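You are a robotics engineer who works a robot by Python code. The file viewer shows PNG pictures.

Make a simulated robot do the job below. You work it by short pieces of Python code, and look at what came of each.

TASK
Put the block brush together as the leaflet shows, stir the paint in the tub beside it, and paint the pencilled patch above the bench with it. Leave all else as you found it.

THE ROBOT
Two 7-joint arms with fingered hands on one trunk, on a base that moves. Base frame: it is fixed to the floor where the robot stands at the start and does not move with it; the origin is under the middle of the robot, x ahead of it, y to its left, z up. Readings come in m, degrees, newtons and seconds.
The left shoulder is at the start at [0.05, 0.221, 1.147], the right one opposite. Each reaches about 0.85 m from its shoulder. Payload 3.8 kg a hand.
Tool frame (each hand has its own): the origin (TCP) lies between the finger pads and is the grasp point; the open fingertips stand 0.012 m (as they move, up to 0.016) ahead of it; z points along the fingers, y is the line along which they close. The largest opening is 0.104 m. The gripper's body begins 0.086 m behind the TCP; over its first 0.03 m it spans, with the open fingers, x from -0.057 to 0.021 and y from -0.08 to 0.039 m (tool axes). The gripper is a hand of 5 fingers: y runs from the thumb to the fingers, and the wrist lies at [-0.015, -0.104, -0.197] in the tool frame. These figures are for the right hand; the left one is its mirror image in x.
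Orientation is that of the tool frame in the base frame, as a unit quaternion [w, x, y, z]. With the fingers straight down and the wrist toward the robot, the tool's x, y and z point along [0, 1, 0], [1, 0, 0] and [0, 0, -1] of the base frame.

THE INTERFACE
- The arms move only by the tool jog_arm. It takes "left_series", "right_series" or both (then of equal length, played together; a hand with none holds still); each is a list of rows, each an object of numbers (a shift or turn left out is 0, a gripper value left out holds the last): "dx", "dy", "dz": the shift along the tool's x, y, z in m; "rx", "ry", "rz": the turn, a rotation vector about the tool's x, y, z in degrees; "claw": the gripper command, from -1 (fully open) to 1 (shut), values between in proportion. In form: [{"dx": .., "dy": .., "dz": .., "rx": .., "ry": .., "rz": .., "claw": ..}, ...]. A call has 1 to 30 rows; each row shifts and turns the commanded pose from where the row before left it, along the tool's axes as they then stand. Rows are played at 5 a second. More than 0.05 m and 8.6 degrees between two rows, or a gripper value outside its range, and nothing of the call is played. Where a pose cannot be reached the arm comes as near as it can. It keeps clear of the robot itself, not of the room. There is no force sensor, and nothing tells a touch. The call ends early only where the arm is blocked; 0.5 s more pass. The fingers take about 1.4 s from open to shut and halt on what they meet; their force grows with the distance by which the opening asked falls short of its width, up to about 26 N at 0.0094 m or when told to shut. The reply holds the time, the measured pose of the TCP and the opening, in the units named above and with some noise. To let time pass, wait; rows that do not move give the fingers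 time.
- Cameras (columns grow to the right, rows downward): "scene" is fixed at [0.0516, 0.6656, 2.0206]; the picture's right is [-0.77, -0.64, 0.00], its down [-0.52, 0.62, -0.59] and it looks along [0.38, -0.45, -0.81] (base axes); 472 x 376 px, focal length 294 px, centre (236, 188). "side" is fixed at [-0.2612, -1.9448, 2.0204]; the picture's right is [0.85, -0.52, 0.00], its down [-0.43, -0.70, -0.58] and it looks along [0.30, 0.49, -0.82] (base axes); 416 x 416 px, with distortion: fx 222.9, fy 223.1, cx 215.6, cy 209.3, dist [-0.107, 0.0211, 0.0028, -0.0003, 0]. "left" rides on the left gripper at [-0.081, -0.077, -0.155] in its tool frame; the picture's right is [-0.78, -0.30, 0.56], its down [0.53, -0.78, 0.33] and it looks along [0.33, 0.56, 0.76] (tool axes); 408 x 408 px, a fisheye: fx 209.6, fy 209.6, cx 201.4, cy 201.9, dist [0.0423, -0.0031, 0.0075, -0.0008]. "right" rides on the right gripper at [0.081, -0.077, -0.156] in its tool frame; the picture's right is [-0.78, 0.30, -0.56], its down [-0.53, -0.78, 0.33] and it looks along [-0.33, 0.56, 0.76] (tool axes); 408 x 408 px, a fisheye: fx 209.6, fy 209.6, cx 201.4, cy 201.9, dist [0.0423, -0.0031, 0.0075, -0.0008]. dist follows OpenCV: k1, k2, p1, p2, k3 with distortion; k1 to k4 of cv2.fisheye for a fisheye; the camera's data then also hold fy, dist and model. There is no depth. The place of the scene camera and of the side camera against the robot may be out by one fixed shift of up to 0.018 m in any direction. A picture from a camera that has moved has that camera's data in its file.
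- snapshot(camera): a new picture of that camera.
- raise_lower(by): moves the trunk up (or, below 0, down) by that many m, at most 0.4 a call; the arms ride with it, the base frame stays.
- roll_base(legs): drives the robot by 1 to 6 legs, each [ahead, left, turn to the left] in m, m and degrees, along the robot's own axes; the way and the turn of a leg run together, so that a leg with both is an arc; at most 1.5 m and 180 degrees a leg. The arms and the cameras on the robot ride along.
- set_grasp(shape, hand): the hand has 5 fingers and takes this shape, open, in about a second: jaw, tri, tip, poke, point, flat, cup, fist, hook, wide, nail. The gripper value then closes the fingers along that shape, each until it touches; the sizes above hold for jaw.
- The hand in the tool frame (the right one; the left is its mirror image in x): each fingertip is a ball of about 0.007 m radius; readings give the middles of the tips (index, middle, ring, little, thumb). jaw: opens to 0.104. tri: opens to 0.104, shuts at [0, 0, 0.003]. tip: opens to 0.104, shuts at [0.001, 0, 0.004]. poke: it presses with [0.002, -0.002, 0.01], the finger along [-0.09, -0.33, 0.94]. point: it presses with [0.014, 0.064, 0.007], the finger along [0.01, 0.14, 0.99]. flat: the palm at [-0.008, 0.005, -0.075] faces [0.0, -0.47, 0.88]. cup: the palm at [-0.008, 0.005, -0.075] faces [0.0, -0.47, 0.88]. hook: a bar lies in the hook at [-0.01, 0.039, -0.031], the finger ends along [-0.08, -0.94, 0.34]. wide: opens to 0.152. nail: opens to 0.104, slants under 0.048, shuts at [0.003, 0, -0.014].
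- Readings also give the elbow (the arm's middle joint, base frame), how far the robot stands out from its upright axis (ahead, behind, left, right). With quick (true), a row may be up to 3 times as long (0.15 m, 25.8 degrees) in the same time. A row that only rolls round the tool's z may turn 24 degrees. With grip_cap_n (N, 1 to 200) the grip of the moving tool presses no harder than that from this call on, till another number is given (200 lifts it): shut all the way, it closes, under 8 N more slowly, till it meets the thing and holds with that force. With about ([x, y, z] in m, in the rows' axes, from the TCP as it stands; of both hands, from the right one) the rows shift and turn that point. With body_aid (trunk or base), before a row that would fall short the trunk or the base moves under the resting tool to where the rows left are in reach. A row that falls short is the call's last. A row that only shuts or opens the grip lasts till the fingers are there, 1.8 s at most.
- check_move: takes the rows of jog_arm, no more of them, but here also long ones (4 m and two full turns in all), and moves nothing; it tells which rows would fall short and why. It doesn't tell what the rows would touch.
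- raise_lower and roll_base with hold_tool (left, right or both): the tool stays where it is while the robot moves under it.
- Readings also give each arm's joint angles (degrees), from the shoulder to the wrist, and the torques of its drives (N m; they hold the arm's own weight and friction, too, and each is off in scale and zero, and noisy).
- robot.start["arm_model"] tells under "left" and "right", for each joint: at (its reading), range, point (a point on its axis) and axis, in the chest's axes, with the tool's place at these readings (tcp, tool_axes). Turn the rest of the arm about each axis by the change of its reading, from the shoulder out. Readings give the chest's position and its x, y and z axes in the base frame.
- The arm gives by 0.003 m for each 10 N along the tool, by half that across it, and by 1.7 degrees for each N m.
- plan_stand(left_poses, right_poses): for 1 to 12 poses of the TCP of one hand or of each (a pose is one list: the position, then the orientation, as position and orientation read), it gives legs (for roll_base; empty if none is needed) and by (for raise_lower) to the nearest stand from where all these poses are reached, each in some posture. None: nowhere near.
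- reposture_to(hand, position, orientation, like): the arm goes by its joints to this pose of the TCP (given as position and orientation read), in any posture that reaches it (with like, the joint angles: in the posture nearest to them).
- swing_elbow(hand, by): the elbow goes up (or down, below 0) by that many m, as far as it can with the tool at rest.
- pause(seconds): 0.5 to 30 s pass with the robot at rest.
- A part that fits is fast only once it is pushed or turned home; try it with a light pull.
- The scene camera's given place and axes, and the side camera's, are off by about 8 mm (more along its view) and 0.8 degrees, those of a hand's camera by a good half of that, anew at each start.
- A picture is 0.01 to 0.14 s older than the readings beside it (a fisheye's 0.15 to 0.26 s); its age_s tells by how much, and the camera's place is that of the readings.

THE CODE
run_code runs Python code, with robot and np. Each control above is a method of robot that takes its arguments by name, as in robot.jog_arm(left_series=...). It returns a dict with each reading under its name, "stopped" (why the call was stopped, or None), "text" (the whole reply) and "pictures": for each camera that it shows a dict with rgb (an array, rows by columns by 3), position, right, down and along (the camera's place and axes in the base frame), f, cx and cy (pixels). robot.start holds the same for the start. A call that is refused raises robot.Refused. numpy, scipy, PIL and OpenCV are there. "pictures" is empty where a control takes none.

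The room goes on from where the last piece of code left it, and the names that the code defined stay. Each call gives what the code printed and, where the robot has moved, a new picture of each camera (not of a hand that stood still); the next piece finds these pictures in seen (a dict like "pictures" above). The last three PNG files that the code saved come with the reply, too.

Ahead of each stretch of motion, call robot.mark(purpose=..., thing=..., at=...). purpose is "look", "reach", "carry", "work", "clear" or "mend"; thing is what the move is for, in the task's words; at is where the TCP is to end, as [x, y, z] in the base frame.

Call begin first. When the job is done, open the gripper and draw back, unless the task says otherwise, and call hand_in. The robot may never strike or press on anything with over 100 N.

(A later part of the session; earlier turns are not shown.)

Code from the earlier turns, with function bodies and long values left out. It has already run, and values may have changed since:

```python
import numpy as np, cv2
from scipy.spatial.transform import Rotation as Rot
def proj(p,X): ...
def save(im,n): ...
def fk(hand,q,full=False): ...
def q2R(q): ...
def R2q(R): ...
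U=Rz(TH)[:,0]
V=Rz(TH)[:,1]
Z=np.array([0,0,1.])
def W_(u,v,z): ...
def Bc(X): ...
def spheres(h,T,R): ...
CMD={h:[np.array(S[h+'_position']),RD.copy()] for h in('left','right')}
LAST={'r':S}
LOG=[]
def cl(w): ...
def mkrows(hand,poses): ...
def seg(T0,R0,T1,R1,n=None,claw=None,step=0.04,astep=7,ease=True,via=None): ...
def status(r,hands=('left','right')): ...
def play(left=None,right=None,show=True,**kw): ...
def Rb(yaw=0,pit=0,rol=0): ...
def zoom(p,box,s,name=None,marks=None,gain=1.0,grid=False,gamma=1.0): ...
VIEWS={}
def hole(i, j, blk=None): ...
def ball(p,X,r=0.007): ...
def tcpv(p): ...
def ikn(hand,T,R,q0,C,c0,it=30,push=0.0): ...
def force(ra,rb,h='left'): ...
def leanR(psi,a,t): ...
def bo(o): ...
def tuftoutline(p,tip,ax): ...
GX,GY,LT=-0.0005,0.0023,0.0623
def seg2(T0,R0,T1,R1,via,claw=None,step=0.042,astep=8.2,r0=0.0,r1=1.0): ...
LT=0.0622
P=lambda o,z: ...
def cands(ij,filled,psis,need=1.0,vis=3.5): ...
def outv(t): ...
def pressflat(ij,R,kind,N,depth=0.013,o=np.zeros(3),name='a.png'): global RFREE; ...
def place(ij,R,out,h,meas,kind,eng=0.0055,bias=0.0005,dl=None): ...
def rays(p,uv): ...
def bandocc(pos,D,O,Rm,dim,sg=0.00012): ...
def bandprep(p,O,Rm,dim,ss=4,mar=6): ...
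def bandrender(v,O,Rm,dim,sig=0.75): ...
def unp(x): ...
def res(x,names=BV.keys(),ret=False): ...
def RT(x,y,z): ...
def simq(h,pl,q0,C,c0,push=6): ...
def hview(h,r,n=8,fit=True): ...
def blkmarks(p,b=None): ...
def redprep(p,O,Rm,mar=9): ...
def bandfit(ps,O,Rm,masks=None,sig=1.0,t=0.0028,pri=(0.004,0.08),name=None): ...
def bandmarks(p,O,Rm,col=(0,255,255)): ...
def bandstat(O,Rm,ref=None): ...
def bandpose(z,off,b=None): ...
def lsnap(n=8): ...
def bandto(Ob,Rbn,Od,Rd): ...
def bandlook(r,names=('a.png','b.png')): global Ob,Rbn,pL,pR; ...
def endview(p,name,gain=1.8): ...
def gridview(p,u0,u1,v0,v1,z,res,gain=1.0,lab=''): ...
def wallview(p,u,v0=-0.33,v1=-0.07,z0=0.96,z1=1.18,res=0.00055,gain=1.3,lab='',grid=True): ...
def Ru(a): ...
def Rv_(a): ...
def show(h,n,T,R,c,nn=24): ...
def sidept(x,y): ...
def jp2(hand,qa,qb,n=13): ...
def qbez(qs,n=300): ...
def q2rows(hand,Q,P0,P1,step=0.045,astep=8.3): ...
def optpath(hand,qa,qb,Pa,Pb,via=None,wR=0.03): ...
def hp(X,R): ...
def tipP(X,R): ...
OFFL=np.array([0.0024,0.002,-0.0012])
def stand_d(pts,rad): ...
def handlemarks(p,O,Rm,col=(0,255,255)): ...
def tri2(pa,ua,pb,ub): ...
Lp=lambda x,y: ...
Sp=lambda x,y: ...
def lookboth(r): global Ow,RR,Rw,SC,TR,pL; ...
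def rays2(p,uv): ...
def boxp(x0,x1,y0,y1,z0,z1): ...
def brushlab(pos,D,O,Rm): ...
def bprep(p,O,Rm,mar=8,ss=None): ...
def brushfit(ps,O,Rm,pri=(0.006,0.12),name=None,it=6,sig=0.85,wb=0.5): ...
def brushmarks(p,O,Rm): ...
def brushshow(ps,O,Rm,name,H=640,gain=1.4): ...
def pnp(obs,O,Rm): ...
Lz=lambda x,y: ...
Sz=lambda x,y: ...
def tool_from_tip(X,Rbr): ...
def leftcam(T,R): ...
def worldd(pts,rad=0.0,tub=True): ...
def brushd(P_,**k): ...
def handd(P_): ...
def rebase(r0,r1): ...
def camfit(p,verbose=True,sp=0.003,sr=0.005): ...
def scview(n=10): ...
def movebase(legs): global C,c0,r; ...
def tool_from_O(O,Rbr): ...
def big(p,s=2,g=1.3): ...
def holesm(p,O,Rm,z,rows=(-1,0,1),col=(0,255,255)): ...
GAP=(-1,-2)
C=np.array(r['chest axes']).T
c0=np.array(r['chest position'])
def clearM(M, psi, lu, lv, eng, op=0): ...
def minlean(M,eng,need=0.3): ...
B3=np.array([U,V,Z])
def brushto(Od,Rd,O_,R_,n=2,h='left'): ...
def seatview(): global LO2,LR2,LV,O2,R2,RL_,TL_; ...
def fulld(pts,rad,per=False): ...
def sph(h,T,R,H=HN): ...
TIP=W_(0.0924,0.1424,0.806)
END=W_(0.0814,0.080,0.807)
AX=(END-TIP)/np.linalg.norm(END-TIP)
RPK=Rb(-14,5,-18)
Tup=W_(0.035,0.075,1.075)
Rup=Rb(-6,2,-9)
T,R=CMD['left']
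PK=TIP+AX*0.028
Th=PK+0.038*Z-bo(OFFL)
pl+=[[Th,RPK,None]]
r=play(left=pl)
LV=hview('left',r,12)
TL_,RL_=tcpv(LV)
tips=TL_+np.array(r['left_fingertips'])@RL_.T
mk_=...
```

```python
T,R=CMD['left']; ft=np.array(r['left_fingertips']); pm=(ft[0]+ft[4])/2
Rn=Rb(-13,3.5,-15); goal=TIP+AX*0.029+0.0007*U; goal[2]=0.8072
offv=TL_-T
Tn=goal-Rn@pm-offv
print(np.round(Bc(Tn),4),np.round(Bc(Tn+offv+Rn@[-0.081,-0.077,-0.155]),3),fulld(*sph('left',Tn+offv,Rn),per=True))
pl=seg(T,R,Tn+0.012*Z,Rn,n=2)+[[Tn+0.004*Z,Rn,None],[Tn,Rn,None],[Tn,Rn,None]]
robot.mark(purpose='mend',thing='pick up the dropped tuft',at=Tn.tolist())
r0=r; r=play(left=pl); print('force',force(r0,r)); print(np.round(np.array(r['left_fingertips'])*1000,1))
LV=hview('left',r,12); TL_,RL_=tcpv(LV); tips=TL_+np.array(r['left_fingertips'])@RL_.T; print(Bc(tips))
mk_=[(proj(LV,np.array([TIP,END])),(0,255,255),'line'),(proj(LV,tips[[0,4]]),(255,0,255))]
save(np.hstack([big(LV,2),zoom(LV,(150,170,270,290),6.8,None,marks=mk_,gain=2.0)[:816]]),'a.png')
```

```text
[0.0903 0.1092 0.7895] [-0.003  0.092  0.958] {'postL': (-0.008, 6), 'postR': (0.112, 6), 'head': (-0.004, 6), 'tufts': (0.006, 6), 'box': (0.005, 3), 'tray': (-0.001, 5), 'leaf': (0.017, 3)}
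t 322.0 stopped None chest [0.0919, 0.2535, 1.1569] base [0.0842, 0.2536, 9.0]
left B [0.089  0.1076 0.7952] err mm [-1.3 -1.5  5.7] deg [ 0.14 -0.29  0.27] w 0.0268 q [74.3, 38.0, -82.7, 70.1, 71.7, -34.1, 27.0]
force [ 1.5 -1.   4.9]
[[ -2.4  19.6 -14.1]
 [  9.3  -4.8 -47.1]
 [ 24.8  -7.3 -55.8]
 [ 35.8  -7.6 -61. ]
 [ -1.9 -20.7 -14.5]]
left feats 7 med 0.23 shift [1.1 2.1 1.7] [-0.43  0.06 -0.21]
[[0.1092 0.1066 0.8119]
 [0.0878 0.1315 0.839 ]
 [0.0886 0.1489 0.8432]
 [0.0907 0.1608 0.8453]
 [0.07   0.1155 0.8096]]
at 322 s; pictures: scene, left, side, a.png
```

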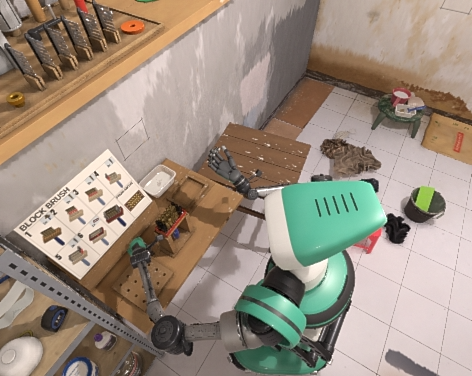

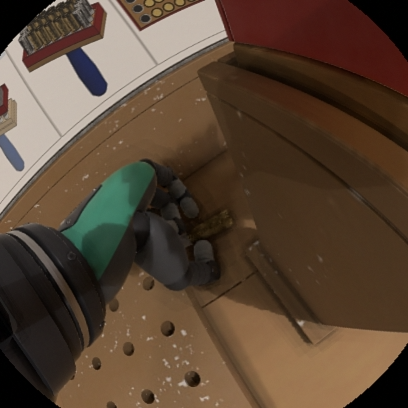

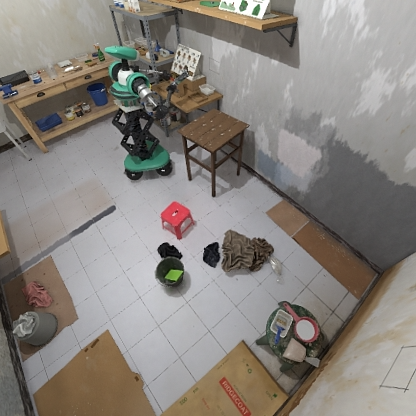

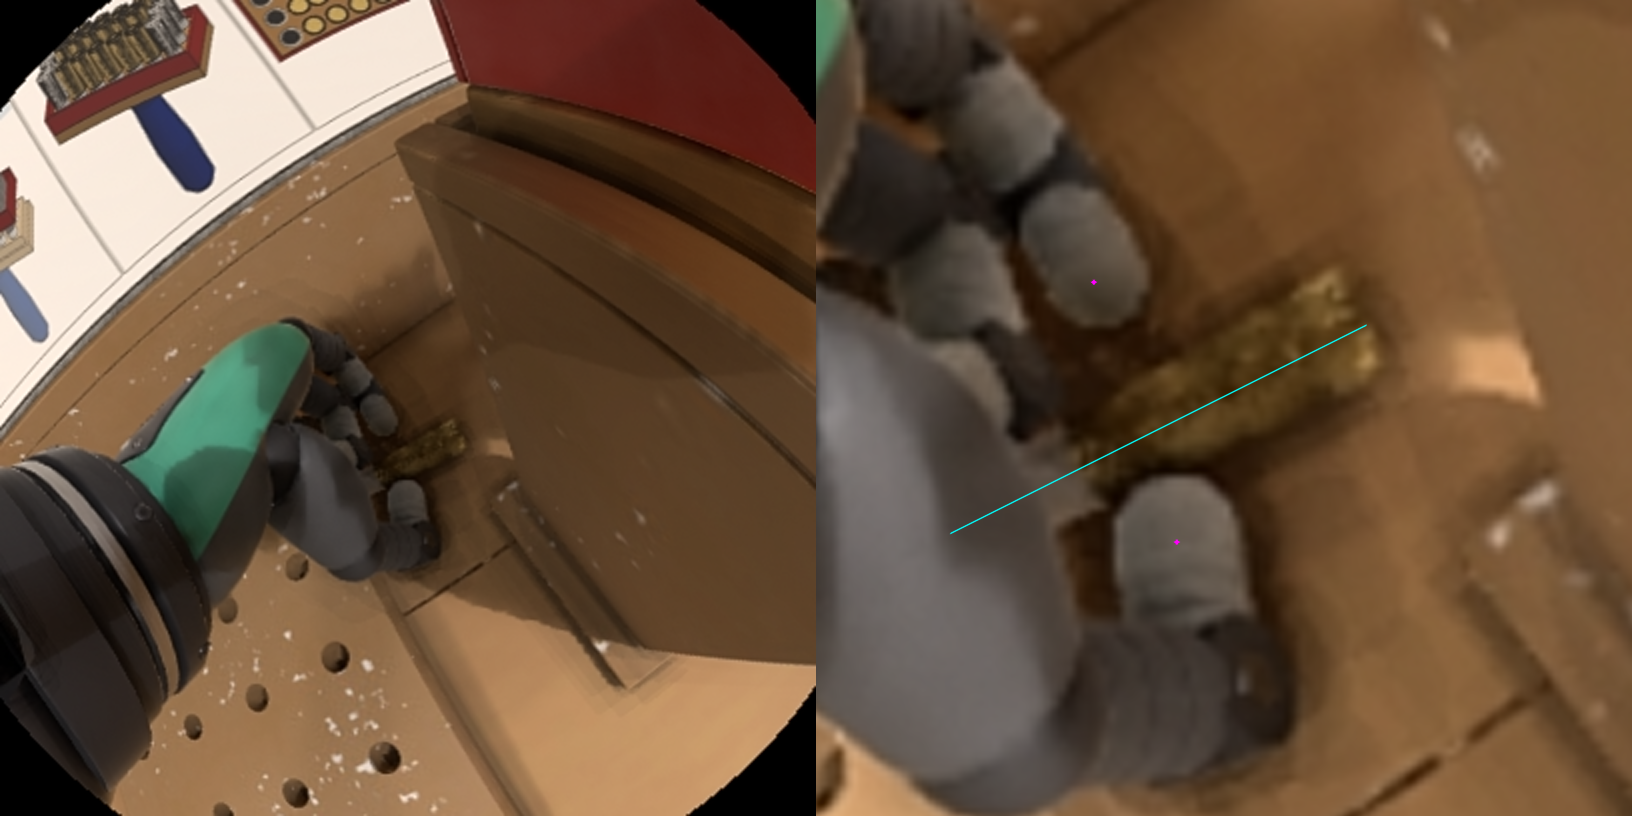

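```python
T,R=CMD['left']
pl=[[T+0.001*Z,R,None]]
pl=[[T,R,1.0]]+[[T+k*0.008*Z,R,None] for k in(1,2,3,4)]+[[T+0.045*Z+0.003*V,R,None]]*2
robot.mark(purpose='mend',thing='pick up the dropped tuft',at=pl[-1][0].tolist())
r=play(left=pl,grip_cap_n=5); print(np.round(np.array(r['left_fingertips'])*1000,1))
LV=hview('left',r,12); TL_,RL_=tcpv(LV); tips=TL_+np.array(r['left_fingertips'])@RL_.T; print(Bc(tips))
mk_=[(proj(LV,tips[[0,4]]),(255,0,255))]
save(np.hstack([big(LV,2),zoom(LV,(150,170,270,290),6.8,None,marks=mk_,gain=2.0)[:816]]),'a.png')
```

```text
t 325.4 stopped None chest [0.0918, 0.2541, 1.1555] base [0.0842, 0.2536, 9.0]
left B [0.0884 0.1132 0.8344] err mm [-2.   1.  -0.1] deg [-0.11 -0.02  0.47] w 0.0074 q [76.9, 40.7, -80.7, 74.6, 72.0, -38.8, 28.3]
[[ -2.6  10.5 -13.4]
 [  9.3  -4.  -53.7]
 [ 24.9  -4.9 -61.2]
 [ 35.2  -6.7 -67.2]
 [ -1.7 -13.5 -15.2]]
left feats 13 med 0.15 shift [0.8 0.7 1.5] [ 0.06 -0.11 -0.18]
[[0.0998 0.1119 0.8503]
 [0.088  0.1368 0.8852]
 [0.0904 0.1537 0.8883]
 [0.0908 0.1654 0.8913]
 [0.0765 0.1182 0.8504]]
at 325 s; pictures: scene, left, side, a.png
```

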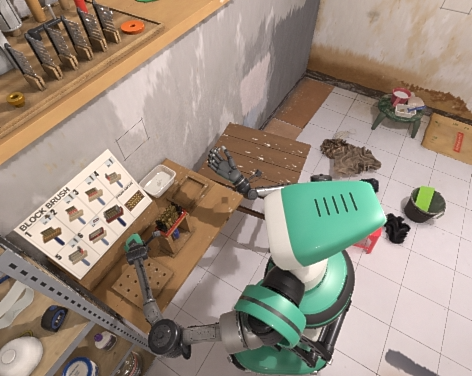

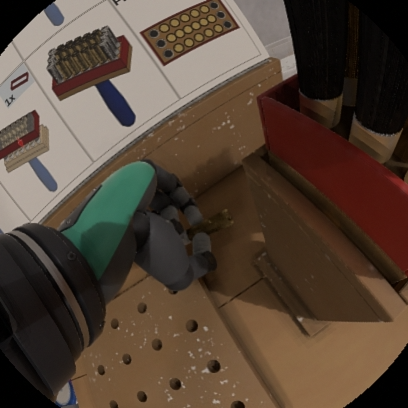

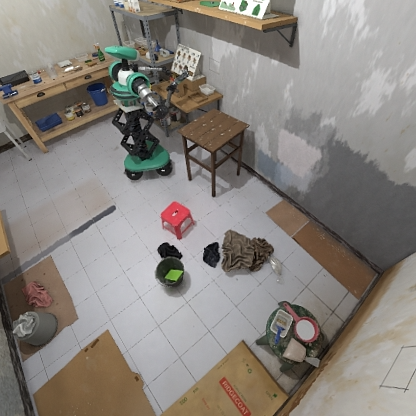

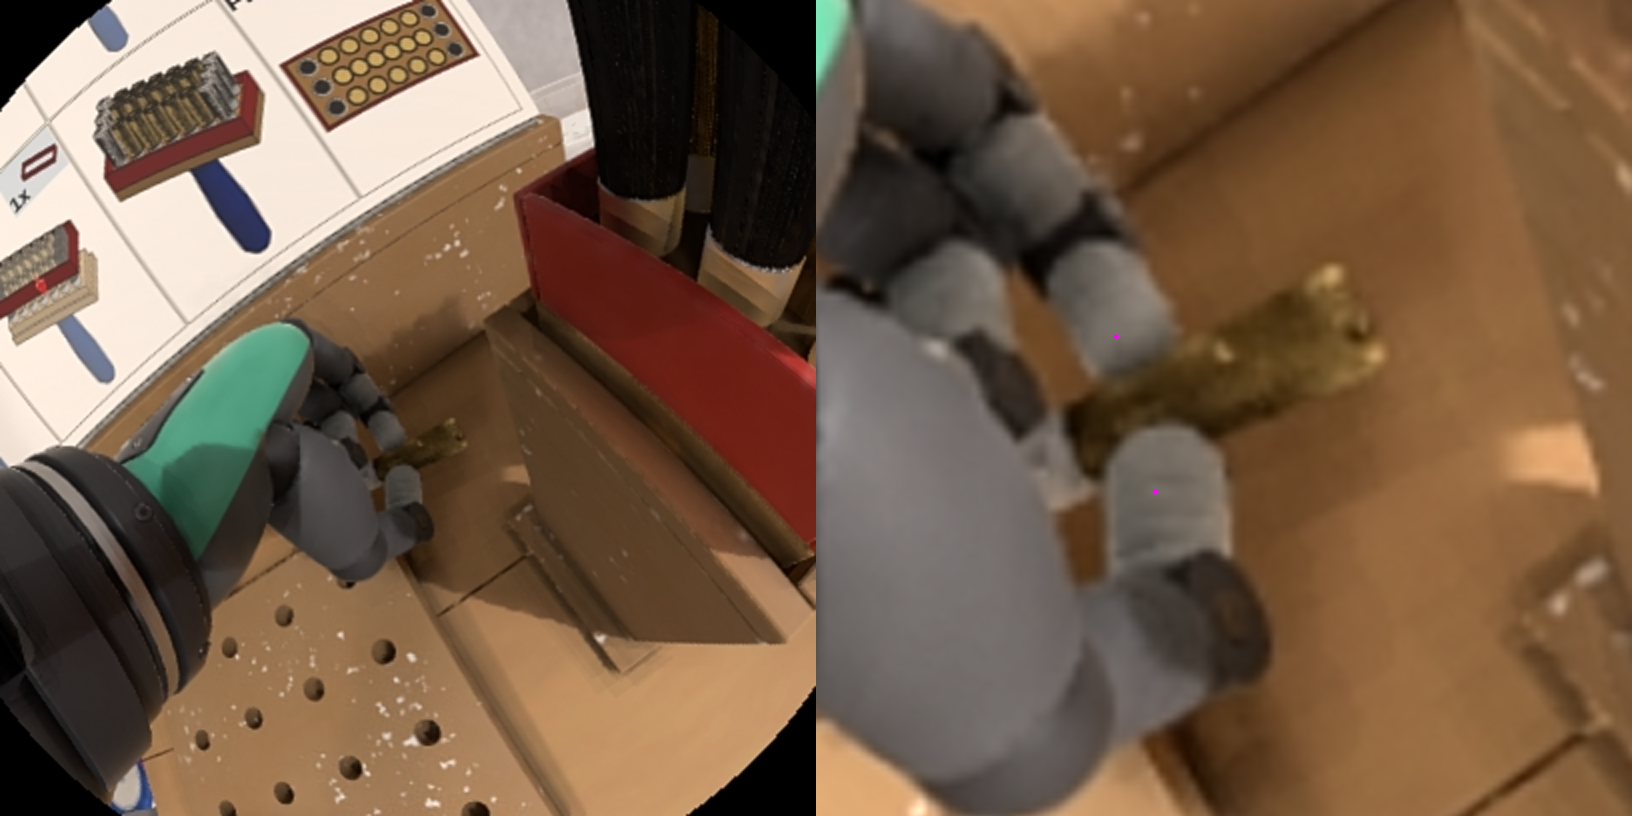

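```python
def tuftfit(ps,pin,ax,name=None):
    pass
ft=np.array(r['left_fingertips']); PINL=(ft[0]+ft[4])/2+[0,0,0.002]; AXL=q2R(r0['left_orientation']).T@AX
AXL=Rb(-13,3.5,-15).T@AX; print(PINL,AXL)
RI=leanR(60,12,195); RH=Ru(52)@RI; TH_=W_(-0.05,-0.03,1.135)
qR=np.array(r['right_joint angles']); qh,e,m=ikn('right',TH_,RH,[81,50,-58,103,95,-30,-1],C,c0,it=40,push=20); print('right',np.round(qh),round(m),np.round(B3@RH,2))
cL,rL=sph('left',*CMD['left'])
for f_ in np.linspace(0,1,9):
    q=qR+(qh-qR)*f_; t,R_=fk('right',q); t=C@t+c0; R_=C@R_; cR,rR=spheres('right',t,R_)
    print(np.round(Bc(t),3),fulld(cR,rR),'to left',round((np.linalg.norm(cR[:,None]-cL[None],axis=2)-rR[:,None]-rL[None]).min(),3))
# right: on to the hole
TI=hole(*GAP)-RI@np.array([0,GY,LT+0.006])
p3=seg2(TH_,RH,TI,RI,[W_(-0.045,-0.04,1.12),TI-RI[:,2]*0.06],r1=0.6)
print([np.round(q).astype(int).tolist() for q,e,m in simq('right',p3,qh,C,c0)][::2])
# left presenting pose
T,R=CMD['left']; a0=R@AXL; a1=-RH[:,2]; ax_=np.cross(a0,a1); RLp=Rot.from_rotvec(ax_/np.linalg.norm(ax_)*np.arccos(a0@a1)).as_matrix()@R
TLp=TH_-a1*(0.032+0.030)-RLp@PINL; print(np.round(Bc(TLp),3),np.round(B3@RLp,2))
pL=seg2(T,R,TLp,RLp,[T+0.12*Z+0.02*V,W_(0.03,0.14,1.08)],r0=0.25)
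cR,rR=sph('right',TH_,RH)
for P_,(q,e,m) in zip(pL,simq('left',pL,r['left_joint angles'],C,c0)):
    cL,rL=sph('left',P_[0],P_[1]); print(np.round(Bc(P_[0]),3),fulld(cL,rL),np.round(q),round(m),round((np.linalg.norm(cR[:,None]-cL[None],axis=2)-rR[:,None]-rL[None]).min(),3))
```

```text
[-0.0022 -0.0015 -0.0123] [-0.9686  0.0374  0.2459]
right [ 60.  48. -44. 113. 101. -25.  -9.] 31 [[-0.86  0.48  0.2 ]
 [ 0.42  0.42  0.8 ]
 [ 0.3   0.77 -0.56]]
[-0.078 -0.282  1.178] (0.195, 'tufts', 3) to left 0.313
[-0.062 -0.235  1.192] (0.174, 'tufts', 3) to left 0.291
[-0.051 -0.189  1.199] (0.157, 'tufts', 3) to left 0.271
[-0.045 -0.144  1.199] (0.144, 'tufts', 3) to left 0.251
[-0.043 -0.105  1.193] (0.134, 'tufts', 3) to left 0.231
[-0.044 -0.073  1.182] (0.128, 'tufts', 3) to left 0.2
[-0.046 -0.05   1.167] (0.121, 'tufts', 8) to left 0.174
[-0.049 -0.035  1.151] (0.098, 'tufts', 8) to left 0.157
[-0.05  -0.03   1.135] (0.079, 'tufts', 8) to left 0.15
[[66, 49, -47, 112, 96, -31, -5], [75, 47, -53, 110, 88, -44, 0], [84, 42, -59, 107, 82, -57, 2], [89, 37, -65, 103, 77, -66, 2]]
[-0.037  0.012  1.091] [[ 0.22  0.97 -0.11]
 [ 0.63 -0.23 -0.74]
 [-0.74  0.09 -0.66]]
[0.089 0.116 0.862] (0.006, 'box', 3) [ 79.  42. -79.  76.  74. -42.  27.] 65 0.164
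[0.085 0.121 0.896] (0.019, 'box', 4) [ 81.  44. -78.  80.  75. -45.  28.] 64 0.144
[0.078 0.123 0.933] (0.036, 'leaf', 3) [ 83.  47. -76.  83.  77. -49.  28.] 61 0.129
[0.066 0.123 0.97 ] (0.058, 'leaf', 4) [ 84.  50. -73.  85.  84. -51.  27.] 59 0.128
[0.051 0.117 1.005] (0.063, 'tufts', 5) [ 85.  52. -70.  89.  89. -52.  28.] 55 0.133
[0.032 0.105 1.037] (0.062, 'tufts', 4) [ 85.  54. -67.  92.  93. -53.  30.] 52 0.139
[0.011 0.085 1.063] (0.063, 'tufts', 4) [ 85.  56. -65.  97.  95. -52.  34.] 47 0.142
[-0.009  0.059  1.079] (0.069, 'tufts', 4) [ 84.  57. -64. 102.  96. -50.  40.] 42 0.116
[-0.025  0.033  1.088] (0.073, 'tufts', 3) [ 83.  57. -63. 106.  95. -47.  45.] 38 0.091
[-0.037  0.012  1.091] (0.068, 'tufts', 3) [ 82.  56. -63. 108.  94. -45.  49.] 36 0.072
at 325 s; pictures: none, as the robot has not moved
```

```python
robot.mark(purpose='mend',thing='take the dropped tuft by its top with the right hand',at=TH_.tolist())
r=robot.set_grasp(shape='tri',hand='right')
r=robot.reposture_to(hand='right',position=TH_.tolist(),orientation=list(map(float,R2q(RH))),like=[float(a) for a in qh]); CMD['right']=[TH_.copy(),RH.copy()]; LAST['r']=r; status(r,['right'])
pL+=[[TLp,RLp,None]]
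robot.mark(purpose='mend',thing='pass the dropped tuft to the right hand',at=TLp.tolist())
r=play(left=pL,right=[[TH_,RH,None]]*3+[[TH_,RH,cl(0.026)]],grip_cap_n=5)
LV=hview('left',r,12); RV=hview('right',r,12); TL_,RL_=tcpv(LV); TR_,RR_=tcpv(RV)
print(np.round(np.array(r['left_fingertips'])*1000,1)[[0,4]],np.round(np.array(r['right_fingertips'])*1000,1))
save(np.hstack([big(LV,2),big(RV,2)]),'a.png')
pin=TL_+RL_@PINL; ax=RL_@AXL; tip=pin-ax*0.031
def tuftz(p,tip,ax,s=7,h=45,gain=1.7,extra=[]):
    uv=proj(p,tip+ax*0.032); return zoom(p,(uv[0]-h,uv[1]-h,uv[0]+h,uv[1]+h),s,None,gain=gain,marks=[(proj(p,P_),(0,255,255),'line') for P_ in tuftoutline(p,tip,ax)]+extra)[:2*h*s-2,:2*h*s-2]
save(np.hstack([tuftz(LV,tip,ax,8),tuftz(RV,tip,ax,8)]),'b.png')
```

```text
t 329.0 stopped None chest [0.0926, 0.2538, 1.155] base [0.0842, 0.2536, 9.0]
right B [-0.0495 -0.0296  1.1369] err mm [0.5 0.4 1.9] deg [ 0.13 -0.06 -0.28] w 0.1005 q [62.2, 49.2, -46.4, 113.1, 102.3, -23.1, -8.7]
t 331.8 stopped None chest [0.0926, 0.2538, 1.1548] base [0.0842, 0.2536, 9.0]
left B [-0.0386  0.0108  1.0919] err mm [-1.6 -0.9  1.2] deg [ 0.18 -0.08  0.4 ] w 0.0057 q [85.7, 56.9, -66.9, 108.8, 95.0, -43.2, 49.6]
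right B [-0.0496 -0.0296  1.1372] err mm [0.4 0.4 2.2] deg [ 0.31  0.03 -0.26] w 0.0262 q [62.2, 49.2, -46.4, 113.1, 102.2, -23.0, -8.5]
left feats 49 med 0.15 shift [ 0.7  3.6 -1.3] [-0.09 -0.17 -0.22]
right feats 10 med 0.17 shift [ 2.3  1.5 -2.9] [-0.11 -0.03 -0.02]
[[ -1.9   9.7 -13.2]
 [ -1.5 -12.7 -15. ]] [[  9.2  19.1   4.5]
 [ -8.8  19.2   2.8]
 [-24.6  -6.8 -55. ]
 [-36.6  -7.5 -62.1]
 [  0.1 -20.9   3.2]]
at 332 s; pictures: scene, right, left, side, a.png, b.png
```

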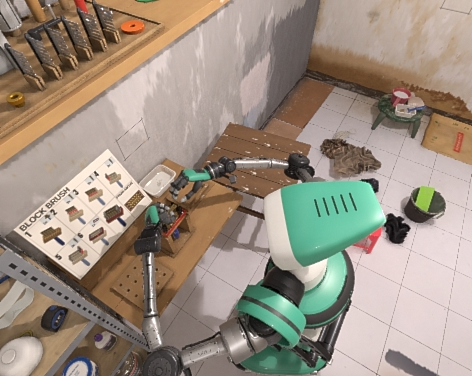

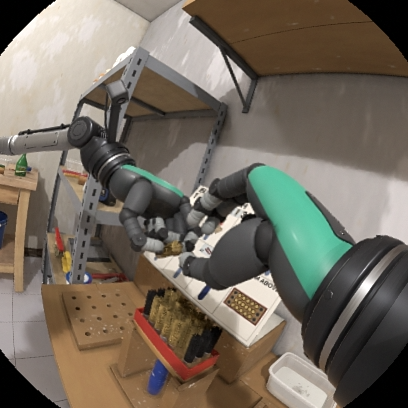

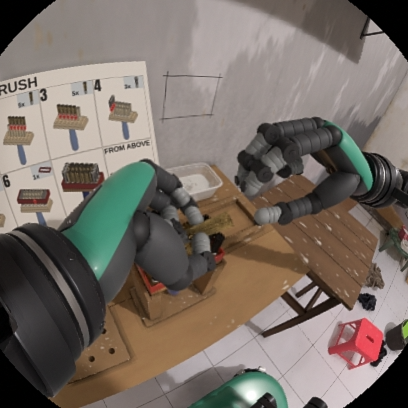

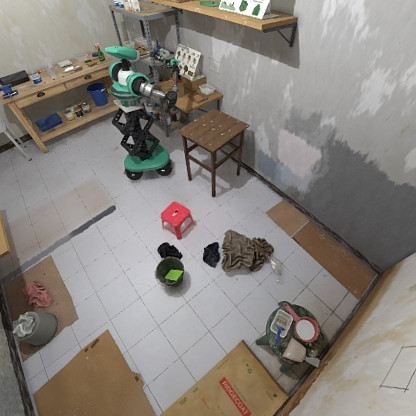

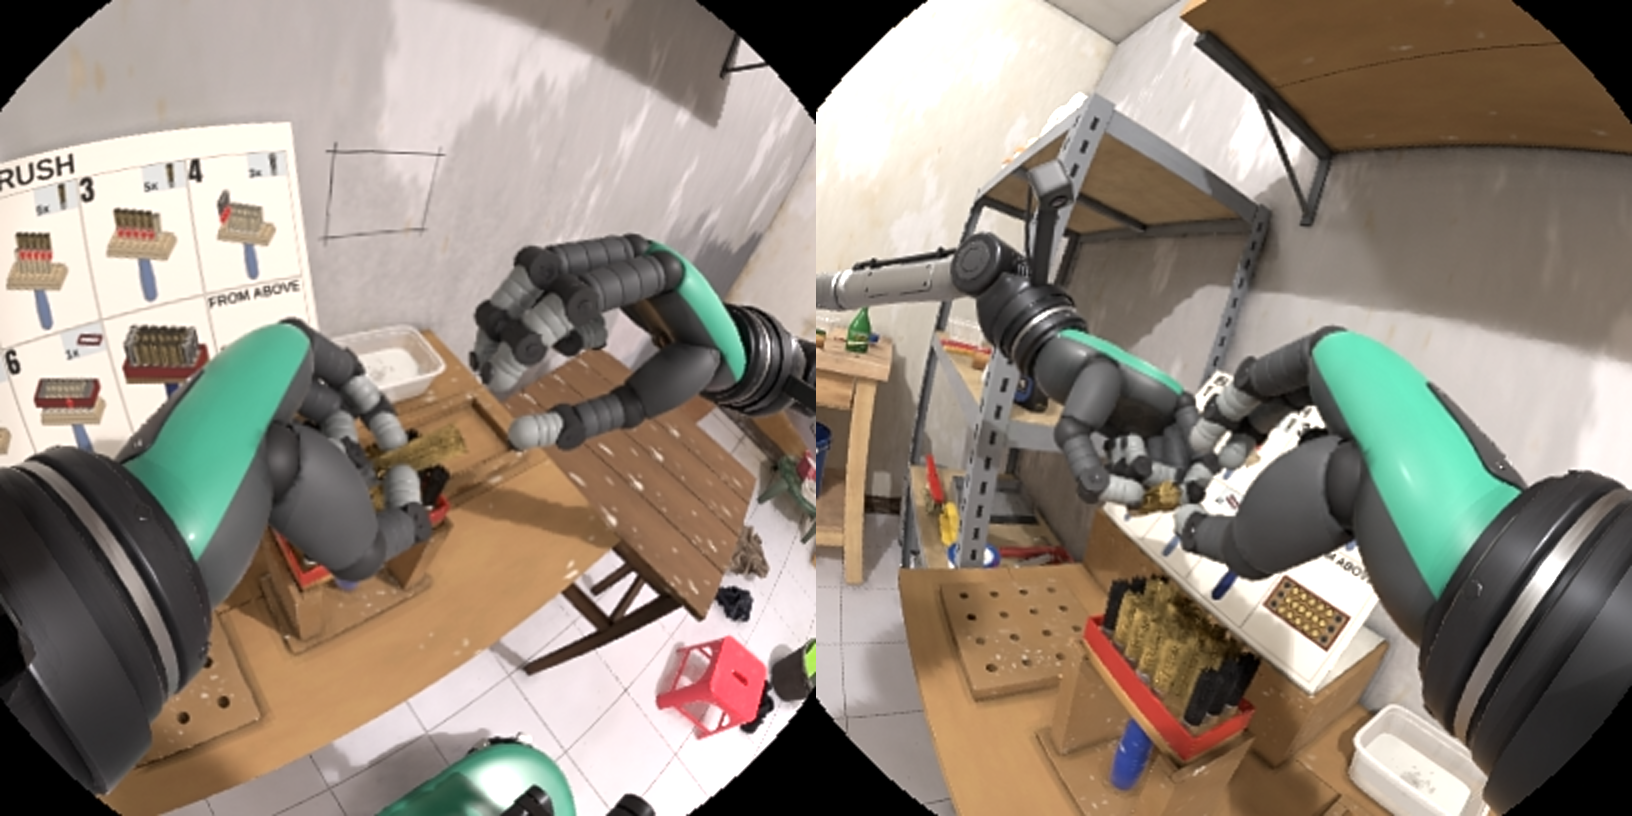

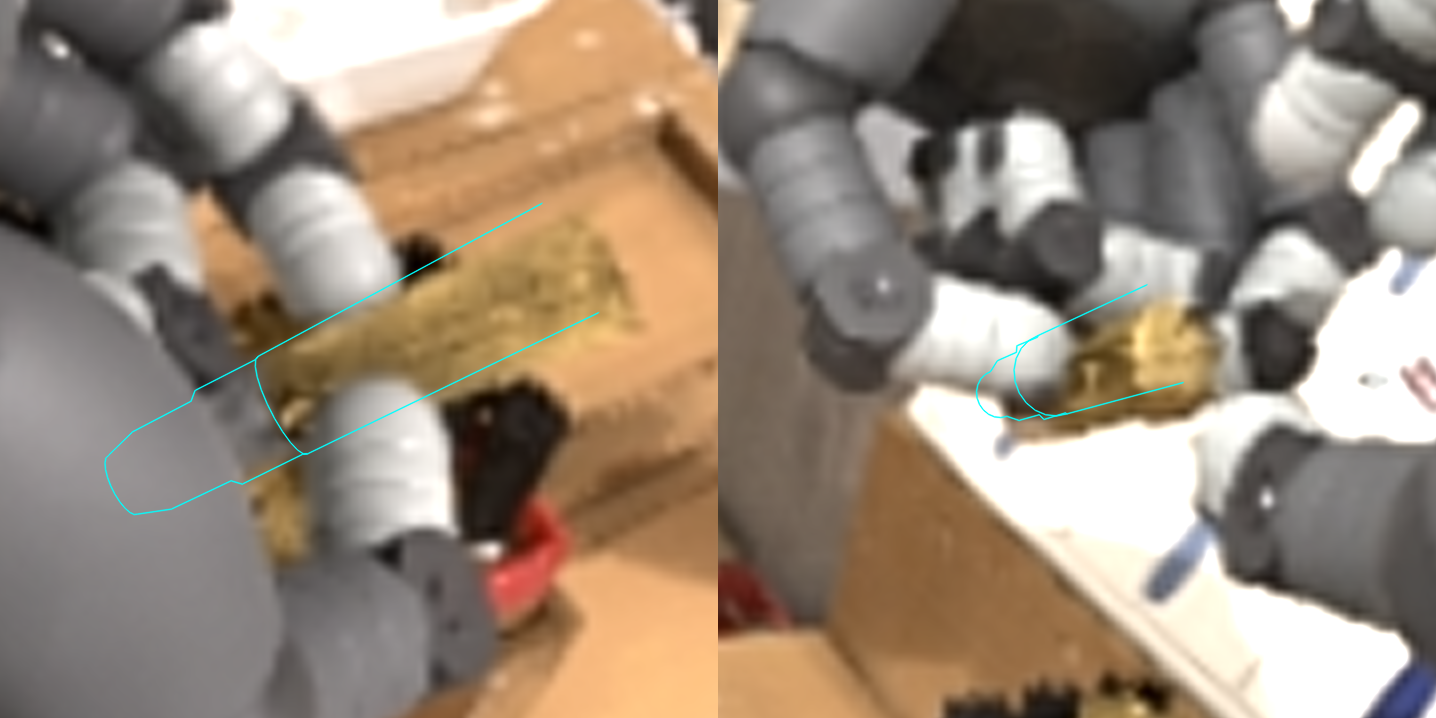

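```python
def zuv(p,c,xy,s=8,h=45):
    uv=proj(p,c); return np.array([uv[0]-h,uv[1]-h])+(np.array(xy)+0.5)/s-0.5
cen=tip+ax*0.032
uL=zuv(LV,cen,(608,272)); uR=zuv(RV,cen,(452,347))
tL=TL_+np.array(r['left_fingertips'])@RL_.T; tR=TR_+np.array(r['right_fingertips'])@RR_.T
def balls(p,P_,col): return [(proj(p,ball(p,X,0.007)) if False else proj(p,X+0.007*np.array([[np.cos(t),np.sin(t)] for t in np.linspace(0,6.283,24)])@np.linalg.svd((X-p['position'])[None])[2][1:]),col,'line') for X in P_]
a=zoom(LV,(180,160,290,245),8,None,marks=balls(LV,tL[[0,4]],(0,255,0))+balls(LV,tR[[0,1,4]],(255,0,255)),gain=1.5)
b=zoom(RV,(130,195,230,280),8,None,marks=balls(RV,tL[[0,4]],(0,255,0))+balls(RV,tR[[0,1,4]],(255,0,255)),gain=1.3)
save(np.hstack([a,b]),'a.png')
```

```text
at 332 s; pictures: a.png
```

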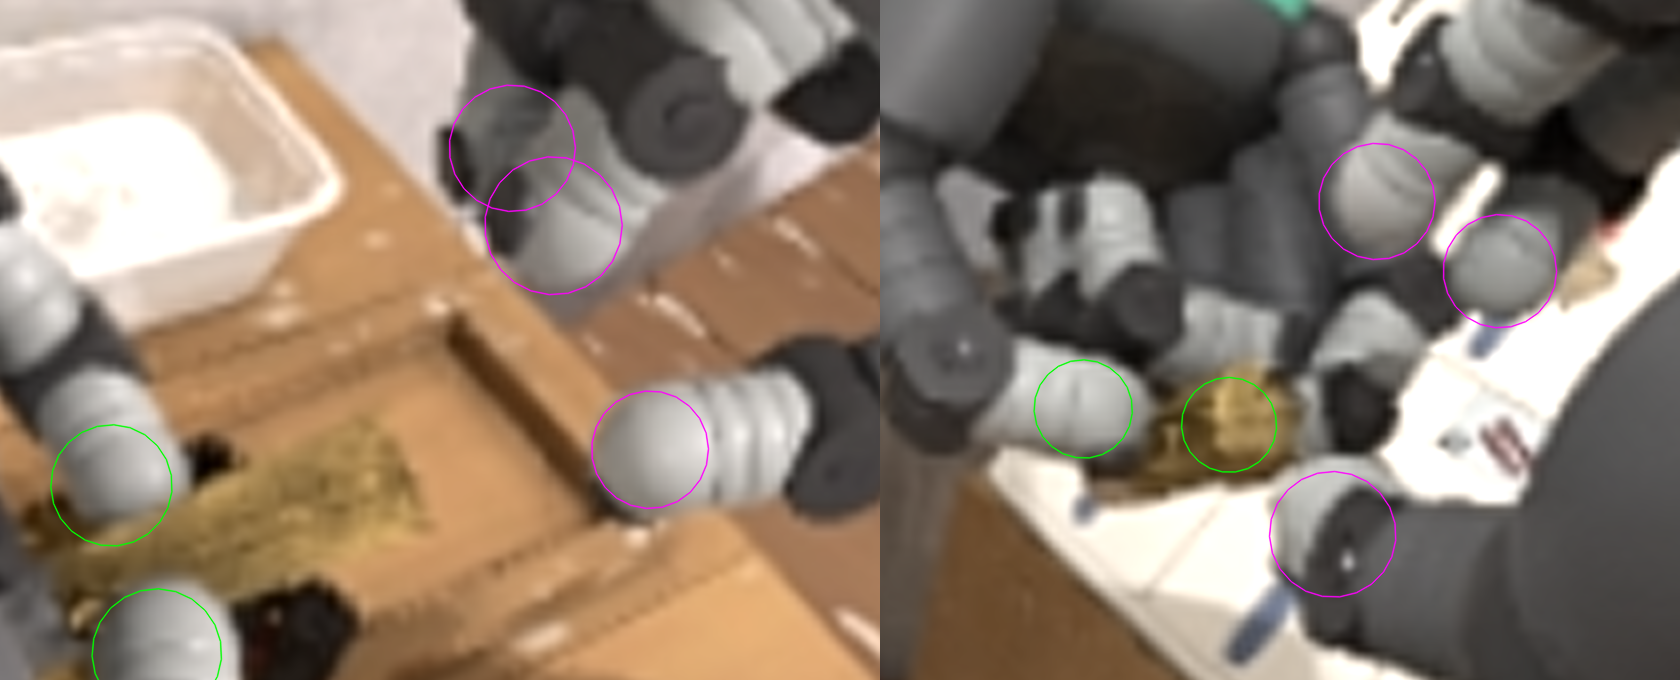

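```python
top,er=tri2(LV,uL,RV,uR); pin=(tL[0]+tL[4])/2
print('err',er,'top in right',np.round(RR_.T@(top-TR_)*1000,1),'pin in right',np.round(RR_.T@(pin-TR_)*1000,1),'top in left',np.round(RL_.T@(top-TL_)*1000,1),'pin in left',np.round(RL_.T@(pin-TL_)*1000,1))
col,er=tri2(LV,zuv(LV,cen,(272,412)),RV,zuv(RV,cen,(345,398))); print(er,np.round(RL_.T@(col-TL_)*1000,1),np.linalg.norm(top-col))
a_=(top-col)/np.linalg.norm(top-col); print('axis in right',np.round(RR_.T@a_,3),'in left',np.round(RL_.T@a_,3))
tip2=col-a_*0.0215
save(np.hstack([tuftz(LV,tip2,a_,8),tuftz(RV,tip2,a_,8,gain=1.2)]),'b.png')
```

```text
err 1.3998892006021209 top in right [ 4.4 -2.5 30.4] pin in right [ 4.9  2.2 61.6] top in left [-30.9  -2.1  -2.2] pin in left [ -1.7  -1.5 -14.1]
1.058662961319798 [ 10.1   0.1 -11.9] 0.04219389360475865
axis in right [ 0.085 -0.024 -0.996] in left [-0.972 -0.053  0.23 ]
at 332 s; pictures: b.png
```

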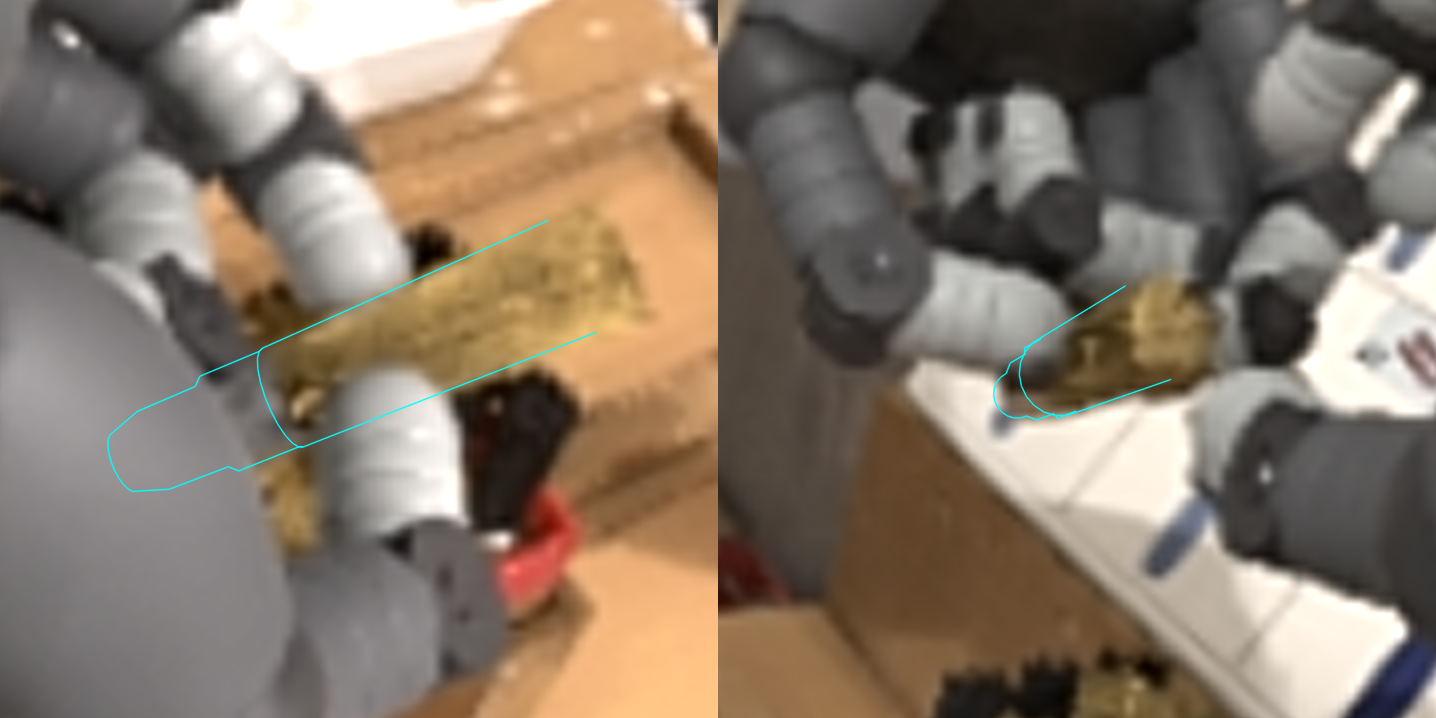

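```python
T,R=CMD['right']; d=np.array([0.0037,-0.0036,0.0315])
T1=T+R@d; pl=[[T+R@[0.003,-0.003,0.010],R,None],[T+R@[0.0037,-0.0036,0.024],R,None],[T1,R,None],[T1,R,None]]
robot.mark(purpose='mend',thing='take the dropped tuft by its top with the right hand',at=T1.tolist())
r=play(right=pl)
LV=hview('left',r,12); RV=hview('right',r,12); TL_,RL_=tcpv(LV); TR_,RR_=tcpv(RV)
tL=TL_+np.array(r['left_fingertips'])@RL_.T; tR=TR_+np.array(r['right_fingertips'])@RR_.T
topL=np.array([-30.9,-2.1,-2.2])/1000; print(np.round(RR_.T@(TL_+RL_@topL-TR_)*1000,1))
a=zoom(LV,(180,170,280,255),8,None,marks=balls(LV,tR[[0,1,4]],(255,0,255)),gain=1.5)
b=zoom(RV,(140,195,240,280),8,None,marks=balls(RV,tL[[0,4]],(0,255,0))+[(proj(RV,(TR_+RR_@[0.0005,0.0023,-0.0015])[None]),(255,0,0))],gain=1.3)
save(np.hstack([a,b]),'a.png')
```

```text
t 333.6 stopped None chest [0.0925, 0.2537, 1.1548] base [0.0842, 0.2536, 9.0]
right B [-0.0489 -0.0042  1.1162] err mm [-0.4  0.5  0.5] deg [ 0.31  0.03 -0.26] w 0.0262 q [62.5, 46.2, -50.4, 112.4, 96.2, -20.1, -5.4]
left feats 44 med 0.16 shift [ 0.8  3.5 -1.6] [-0.1  -0.16 -0.21]
right feats 16 med 0.22 shift [ 2.5  1.6 -1.2] [-0.1  -0.06  0.06]
[0.1 1.5 0.2]
at 334 s; pictures: scene, right, side, a.png
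```

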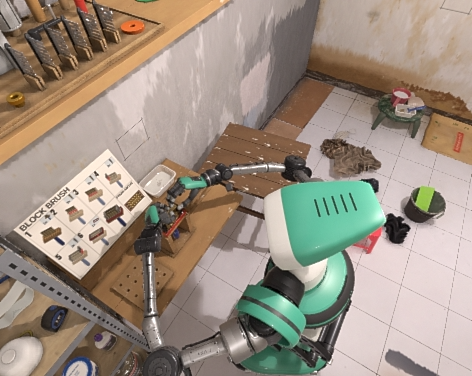

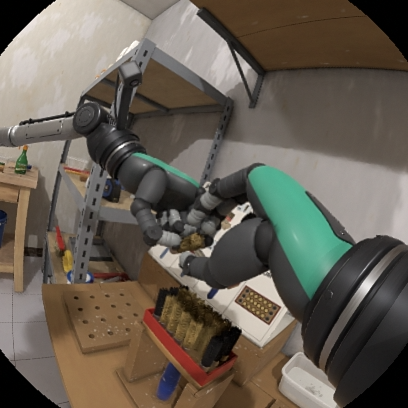

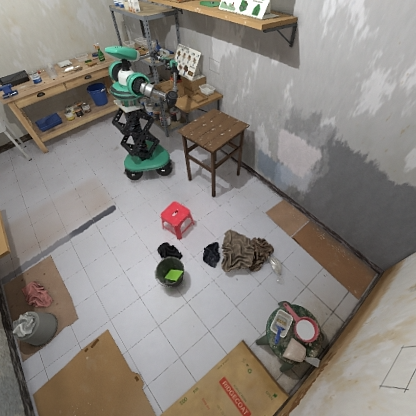

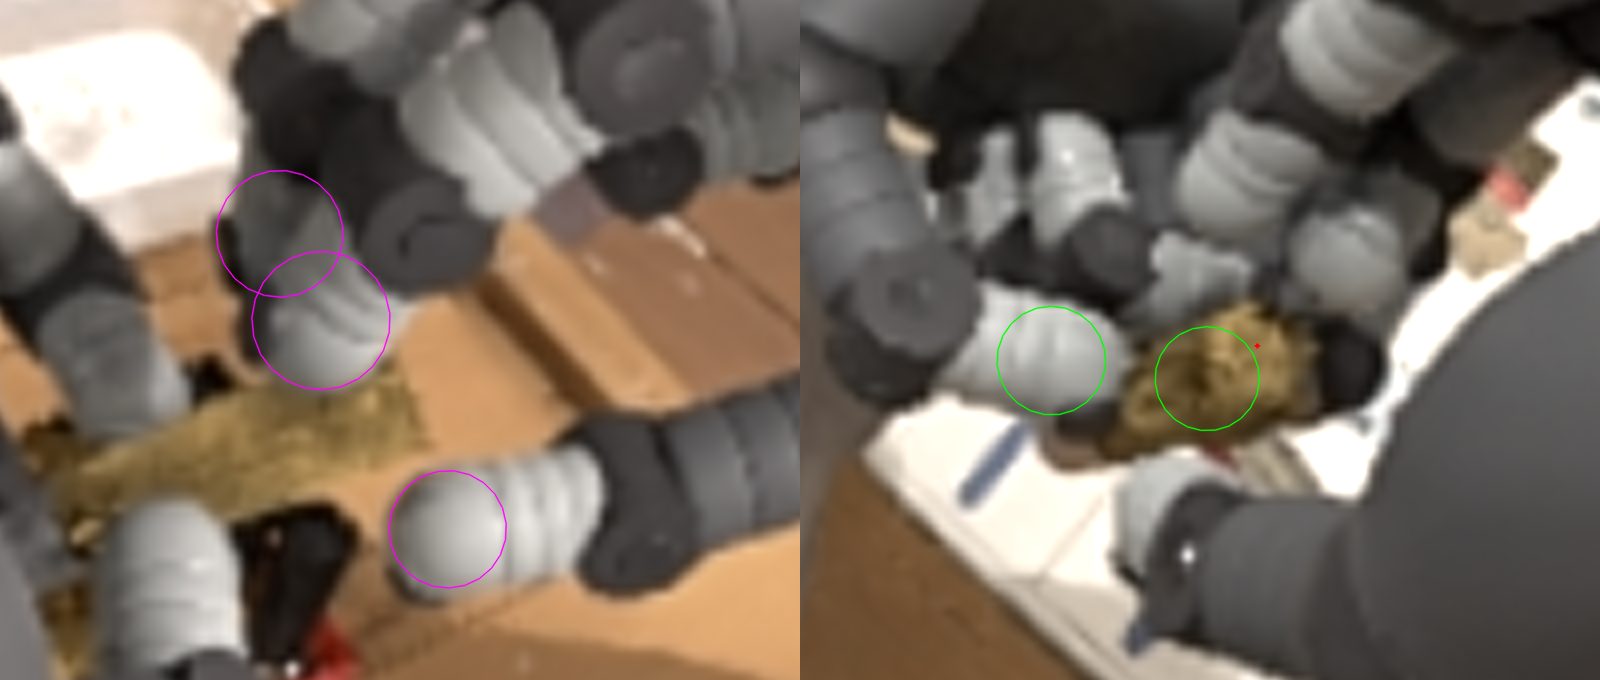

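```python
T,R=CMD['right']; T1=T+R@[0,-0.0005,0.0015]
r=play(right=[[T1,R,None],[T1,R,1.0],[T1,R,None]],grip_cap_n=8)
print(np.round(np.array(r['right_fingertips'])*1000,1)[[0,1,4]],np.round(np.array(r['left_fingertips'])*1000,1)[[0,4]])
LV=hview('left',r,12); RV=hview('right',r,12); TL_,RL_=tcpv(LV); TR_,RR_=tcpv(RV)
a=zoom(LV,(180,170,280,255),8,None,gain=1.5); b=zoom(RV,(140,195,240,280),8,None,gain=1.3)
save(np.hstack([a,b]),'a.png')
```

```text
t 335.3 stopped None chest [0.0926, 0.2538, 1.1548] base [0.0842, 0.2536, 9.0]
right B [-0.0481 -0.005   1.1146] err mm [ 0.4 -1.4  0.1] deg [ 0.31  0.03 -0.26] w 0.0048 q [62.4, 46.2, -50.5, 112.4, 96.0, -19.9, -5.3]
[[  9.4  10.1   3.5]
 [ -8.4  12.6   5.1]
 [  0.6 -10.3   3.3]] [[ -4.    9.  -12.9]
 [ -1.5 -12.7 -15. ]]
left feats 43 med 0.15 shift [ 0.7  3.3 -1.5] [-0.09 -0.17 -0.19]
right feats 17 med 0.15 shift [ 1.6  1.6 -1.6] [-0.08 -0.05  0.13]
at 335 s; pictures: scene, right, side, a.png
```

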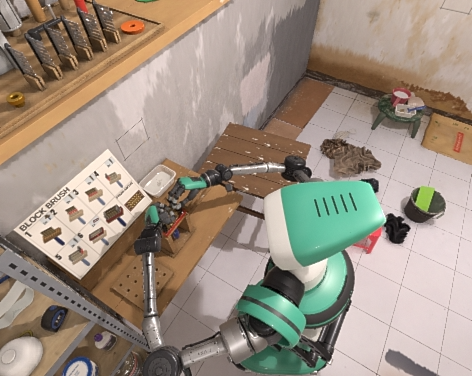

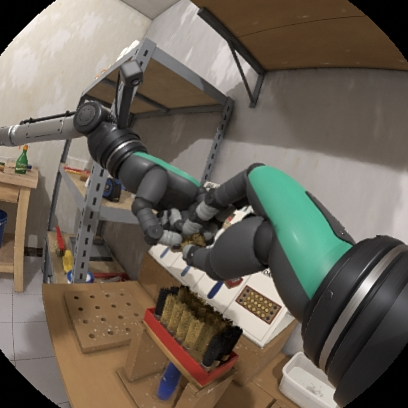

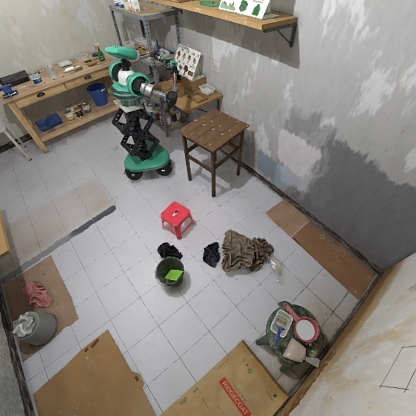

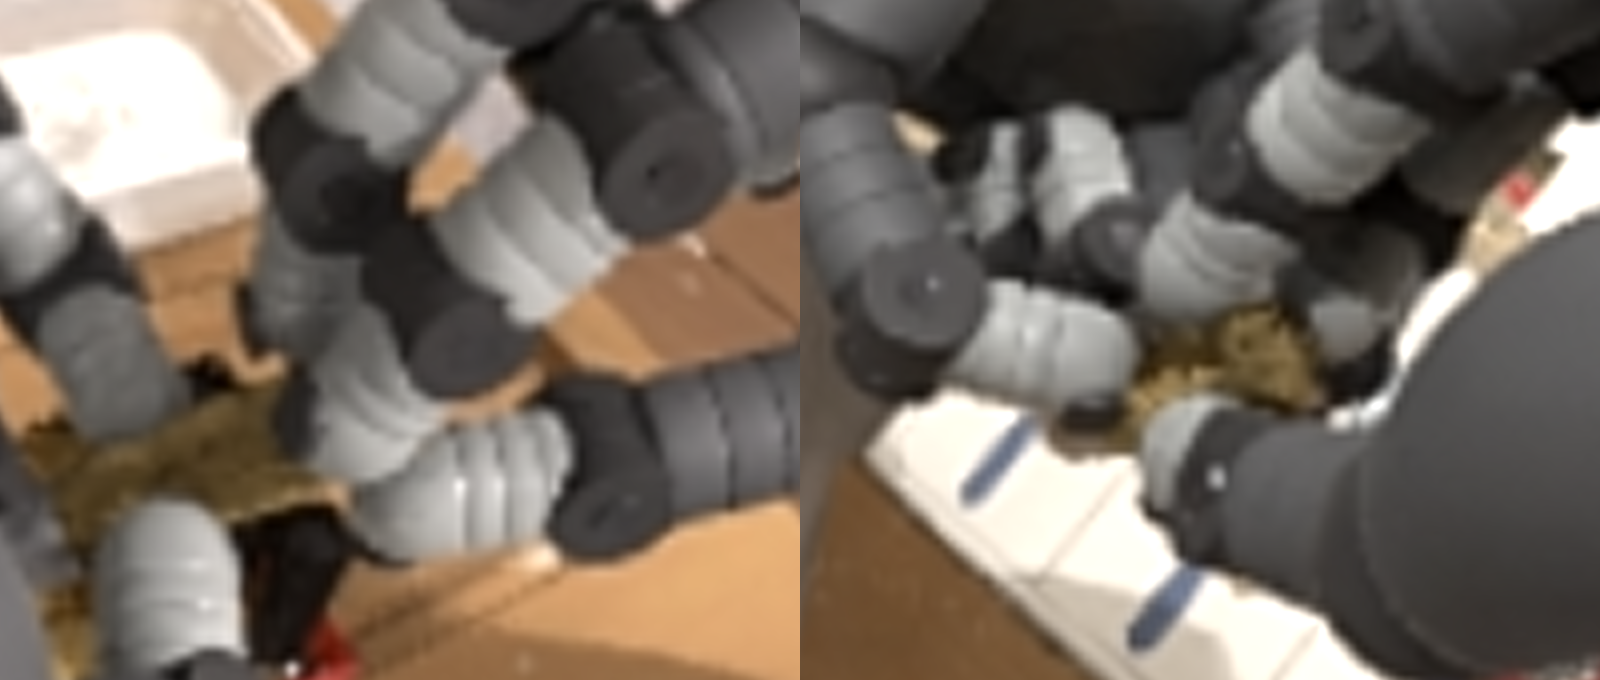

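```python
T,R=CMD['left']; Tw=W_(-0.05,0.115,1.045)
pl=[[T,R,cl(0.036)]]+seg2(T,R,Tw,R,[T-R[:,2]*0.04+R[:,0]*0.015]); pl+=[[Tw,R,None]]
print(fulld(*sph('left',Tw,R)))
robot.mark(purpose='clear',thing='tuft, now in the right hand',at=Tw.tolist())
r=play(left=pl); print(np.round(np.array(r['right_fingertips'])*1000,1)[[0,1,4]],r['right_gripper_width'])
LV=hview('left',r,16); RV=hview('right',r,16); TL_,RL_=tcpv(LV); TR_,RR_=tcpv(RV)
GT=np.array([0.0005,0.0023,0.0622]); GA=np.array([0,0,-1.])
tip=TR_+RR_@GT; ax=RR_@GA
save(np.hstack([tuftz(LV,tip,ax,8),tuftz(RV,tip,ax,8,gain=1.3)]),'b.png')
```

```text
(0.07, 'tufts', 4)
t 337.9 stopped None chest [0.0927, 0.2537, 1.1548] base [0.0842, 0.2536, 9.0]
left B [-0.0522  0.1141  1.0437] err mm [-2.2 -0.9 -1.3] deg [ 0.18 -0.08  0.4 ] w 0.0359 q [72.8, 72.2, -60.7, 109.5, 113.1, -41.3, 25.1]
[[  8.6   8.6   4. ]
 [-10.1  12.2   4.2]
 [  0.6 -10.3   3.3]] 0.0054
left feats 57 med 0.13 shift [-0.   3.5 -1. ] [-0.08 -0.16 -0.17]
right feats 19 med 0.17 shift [ 0.4  2.4 -2. ] [-0.1  -0.13  0.04]
at 338 s; pictures: scene, left, side, b.png
```

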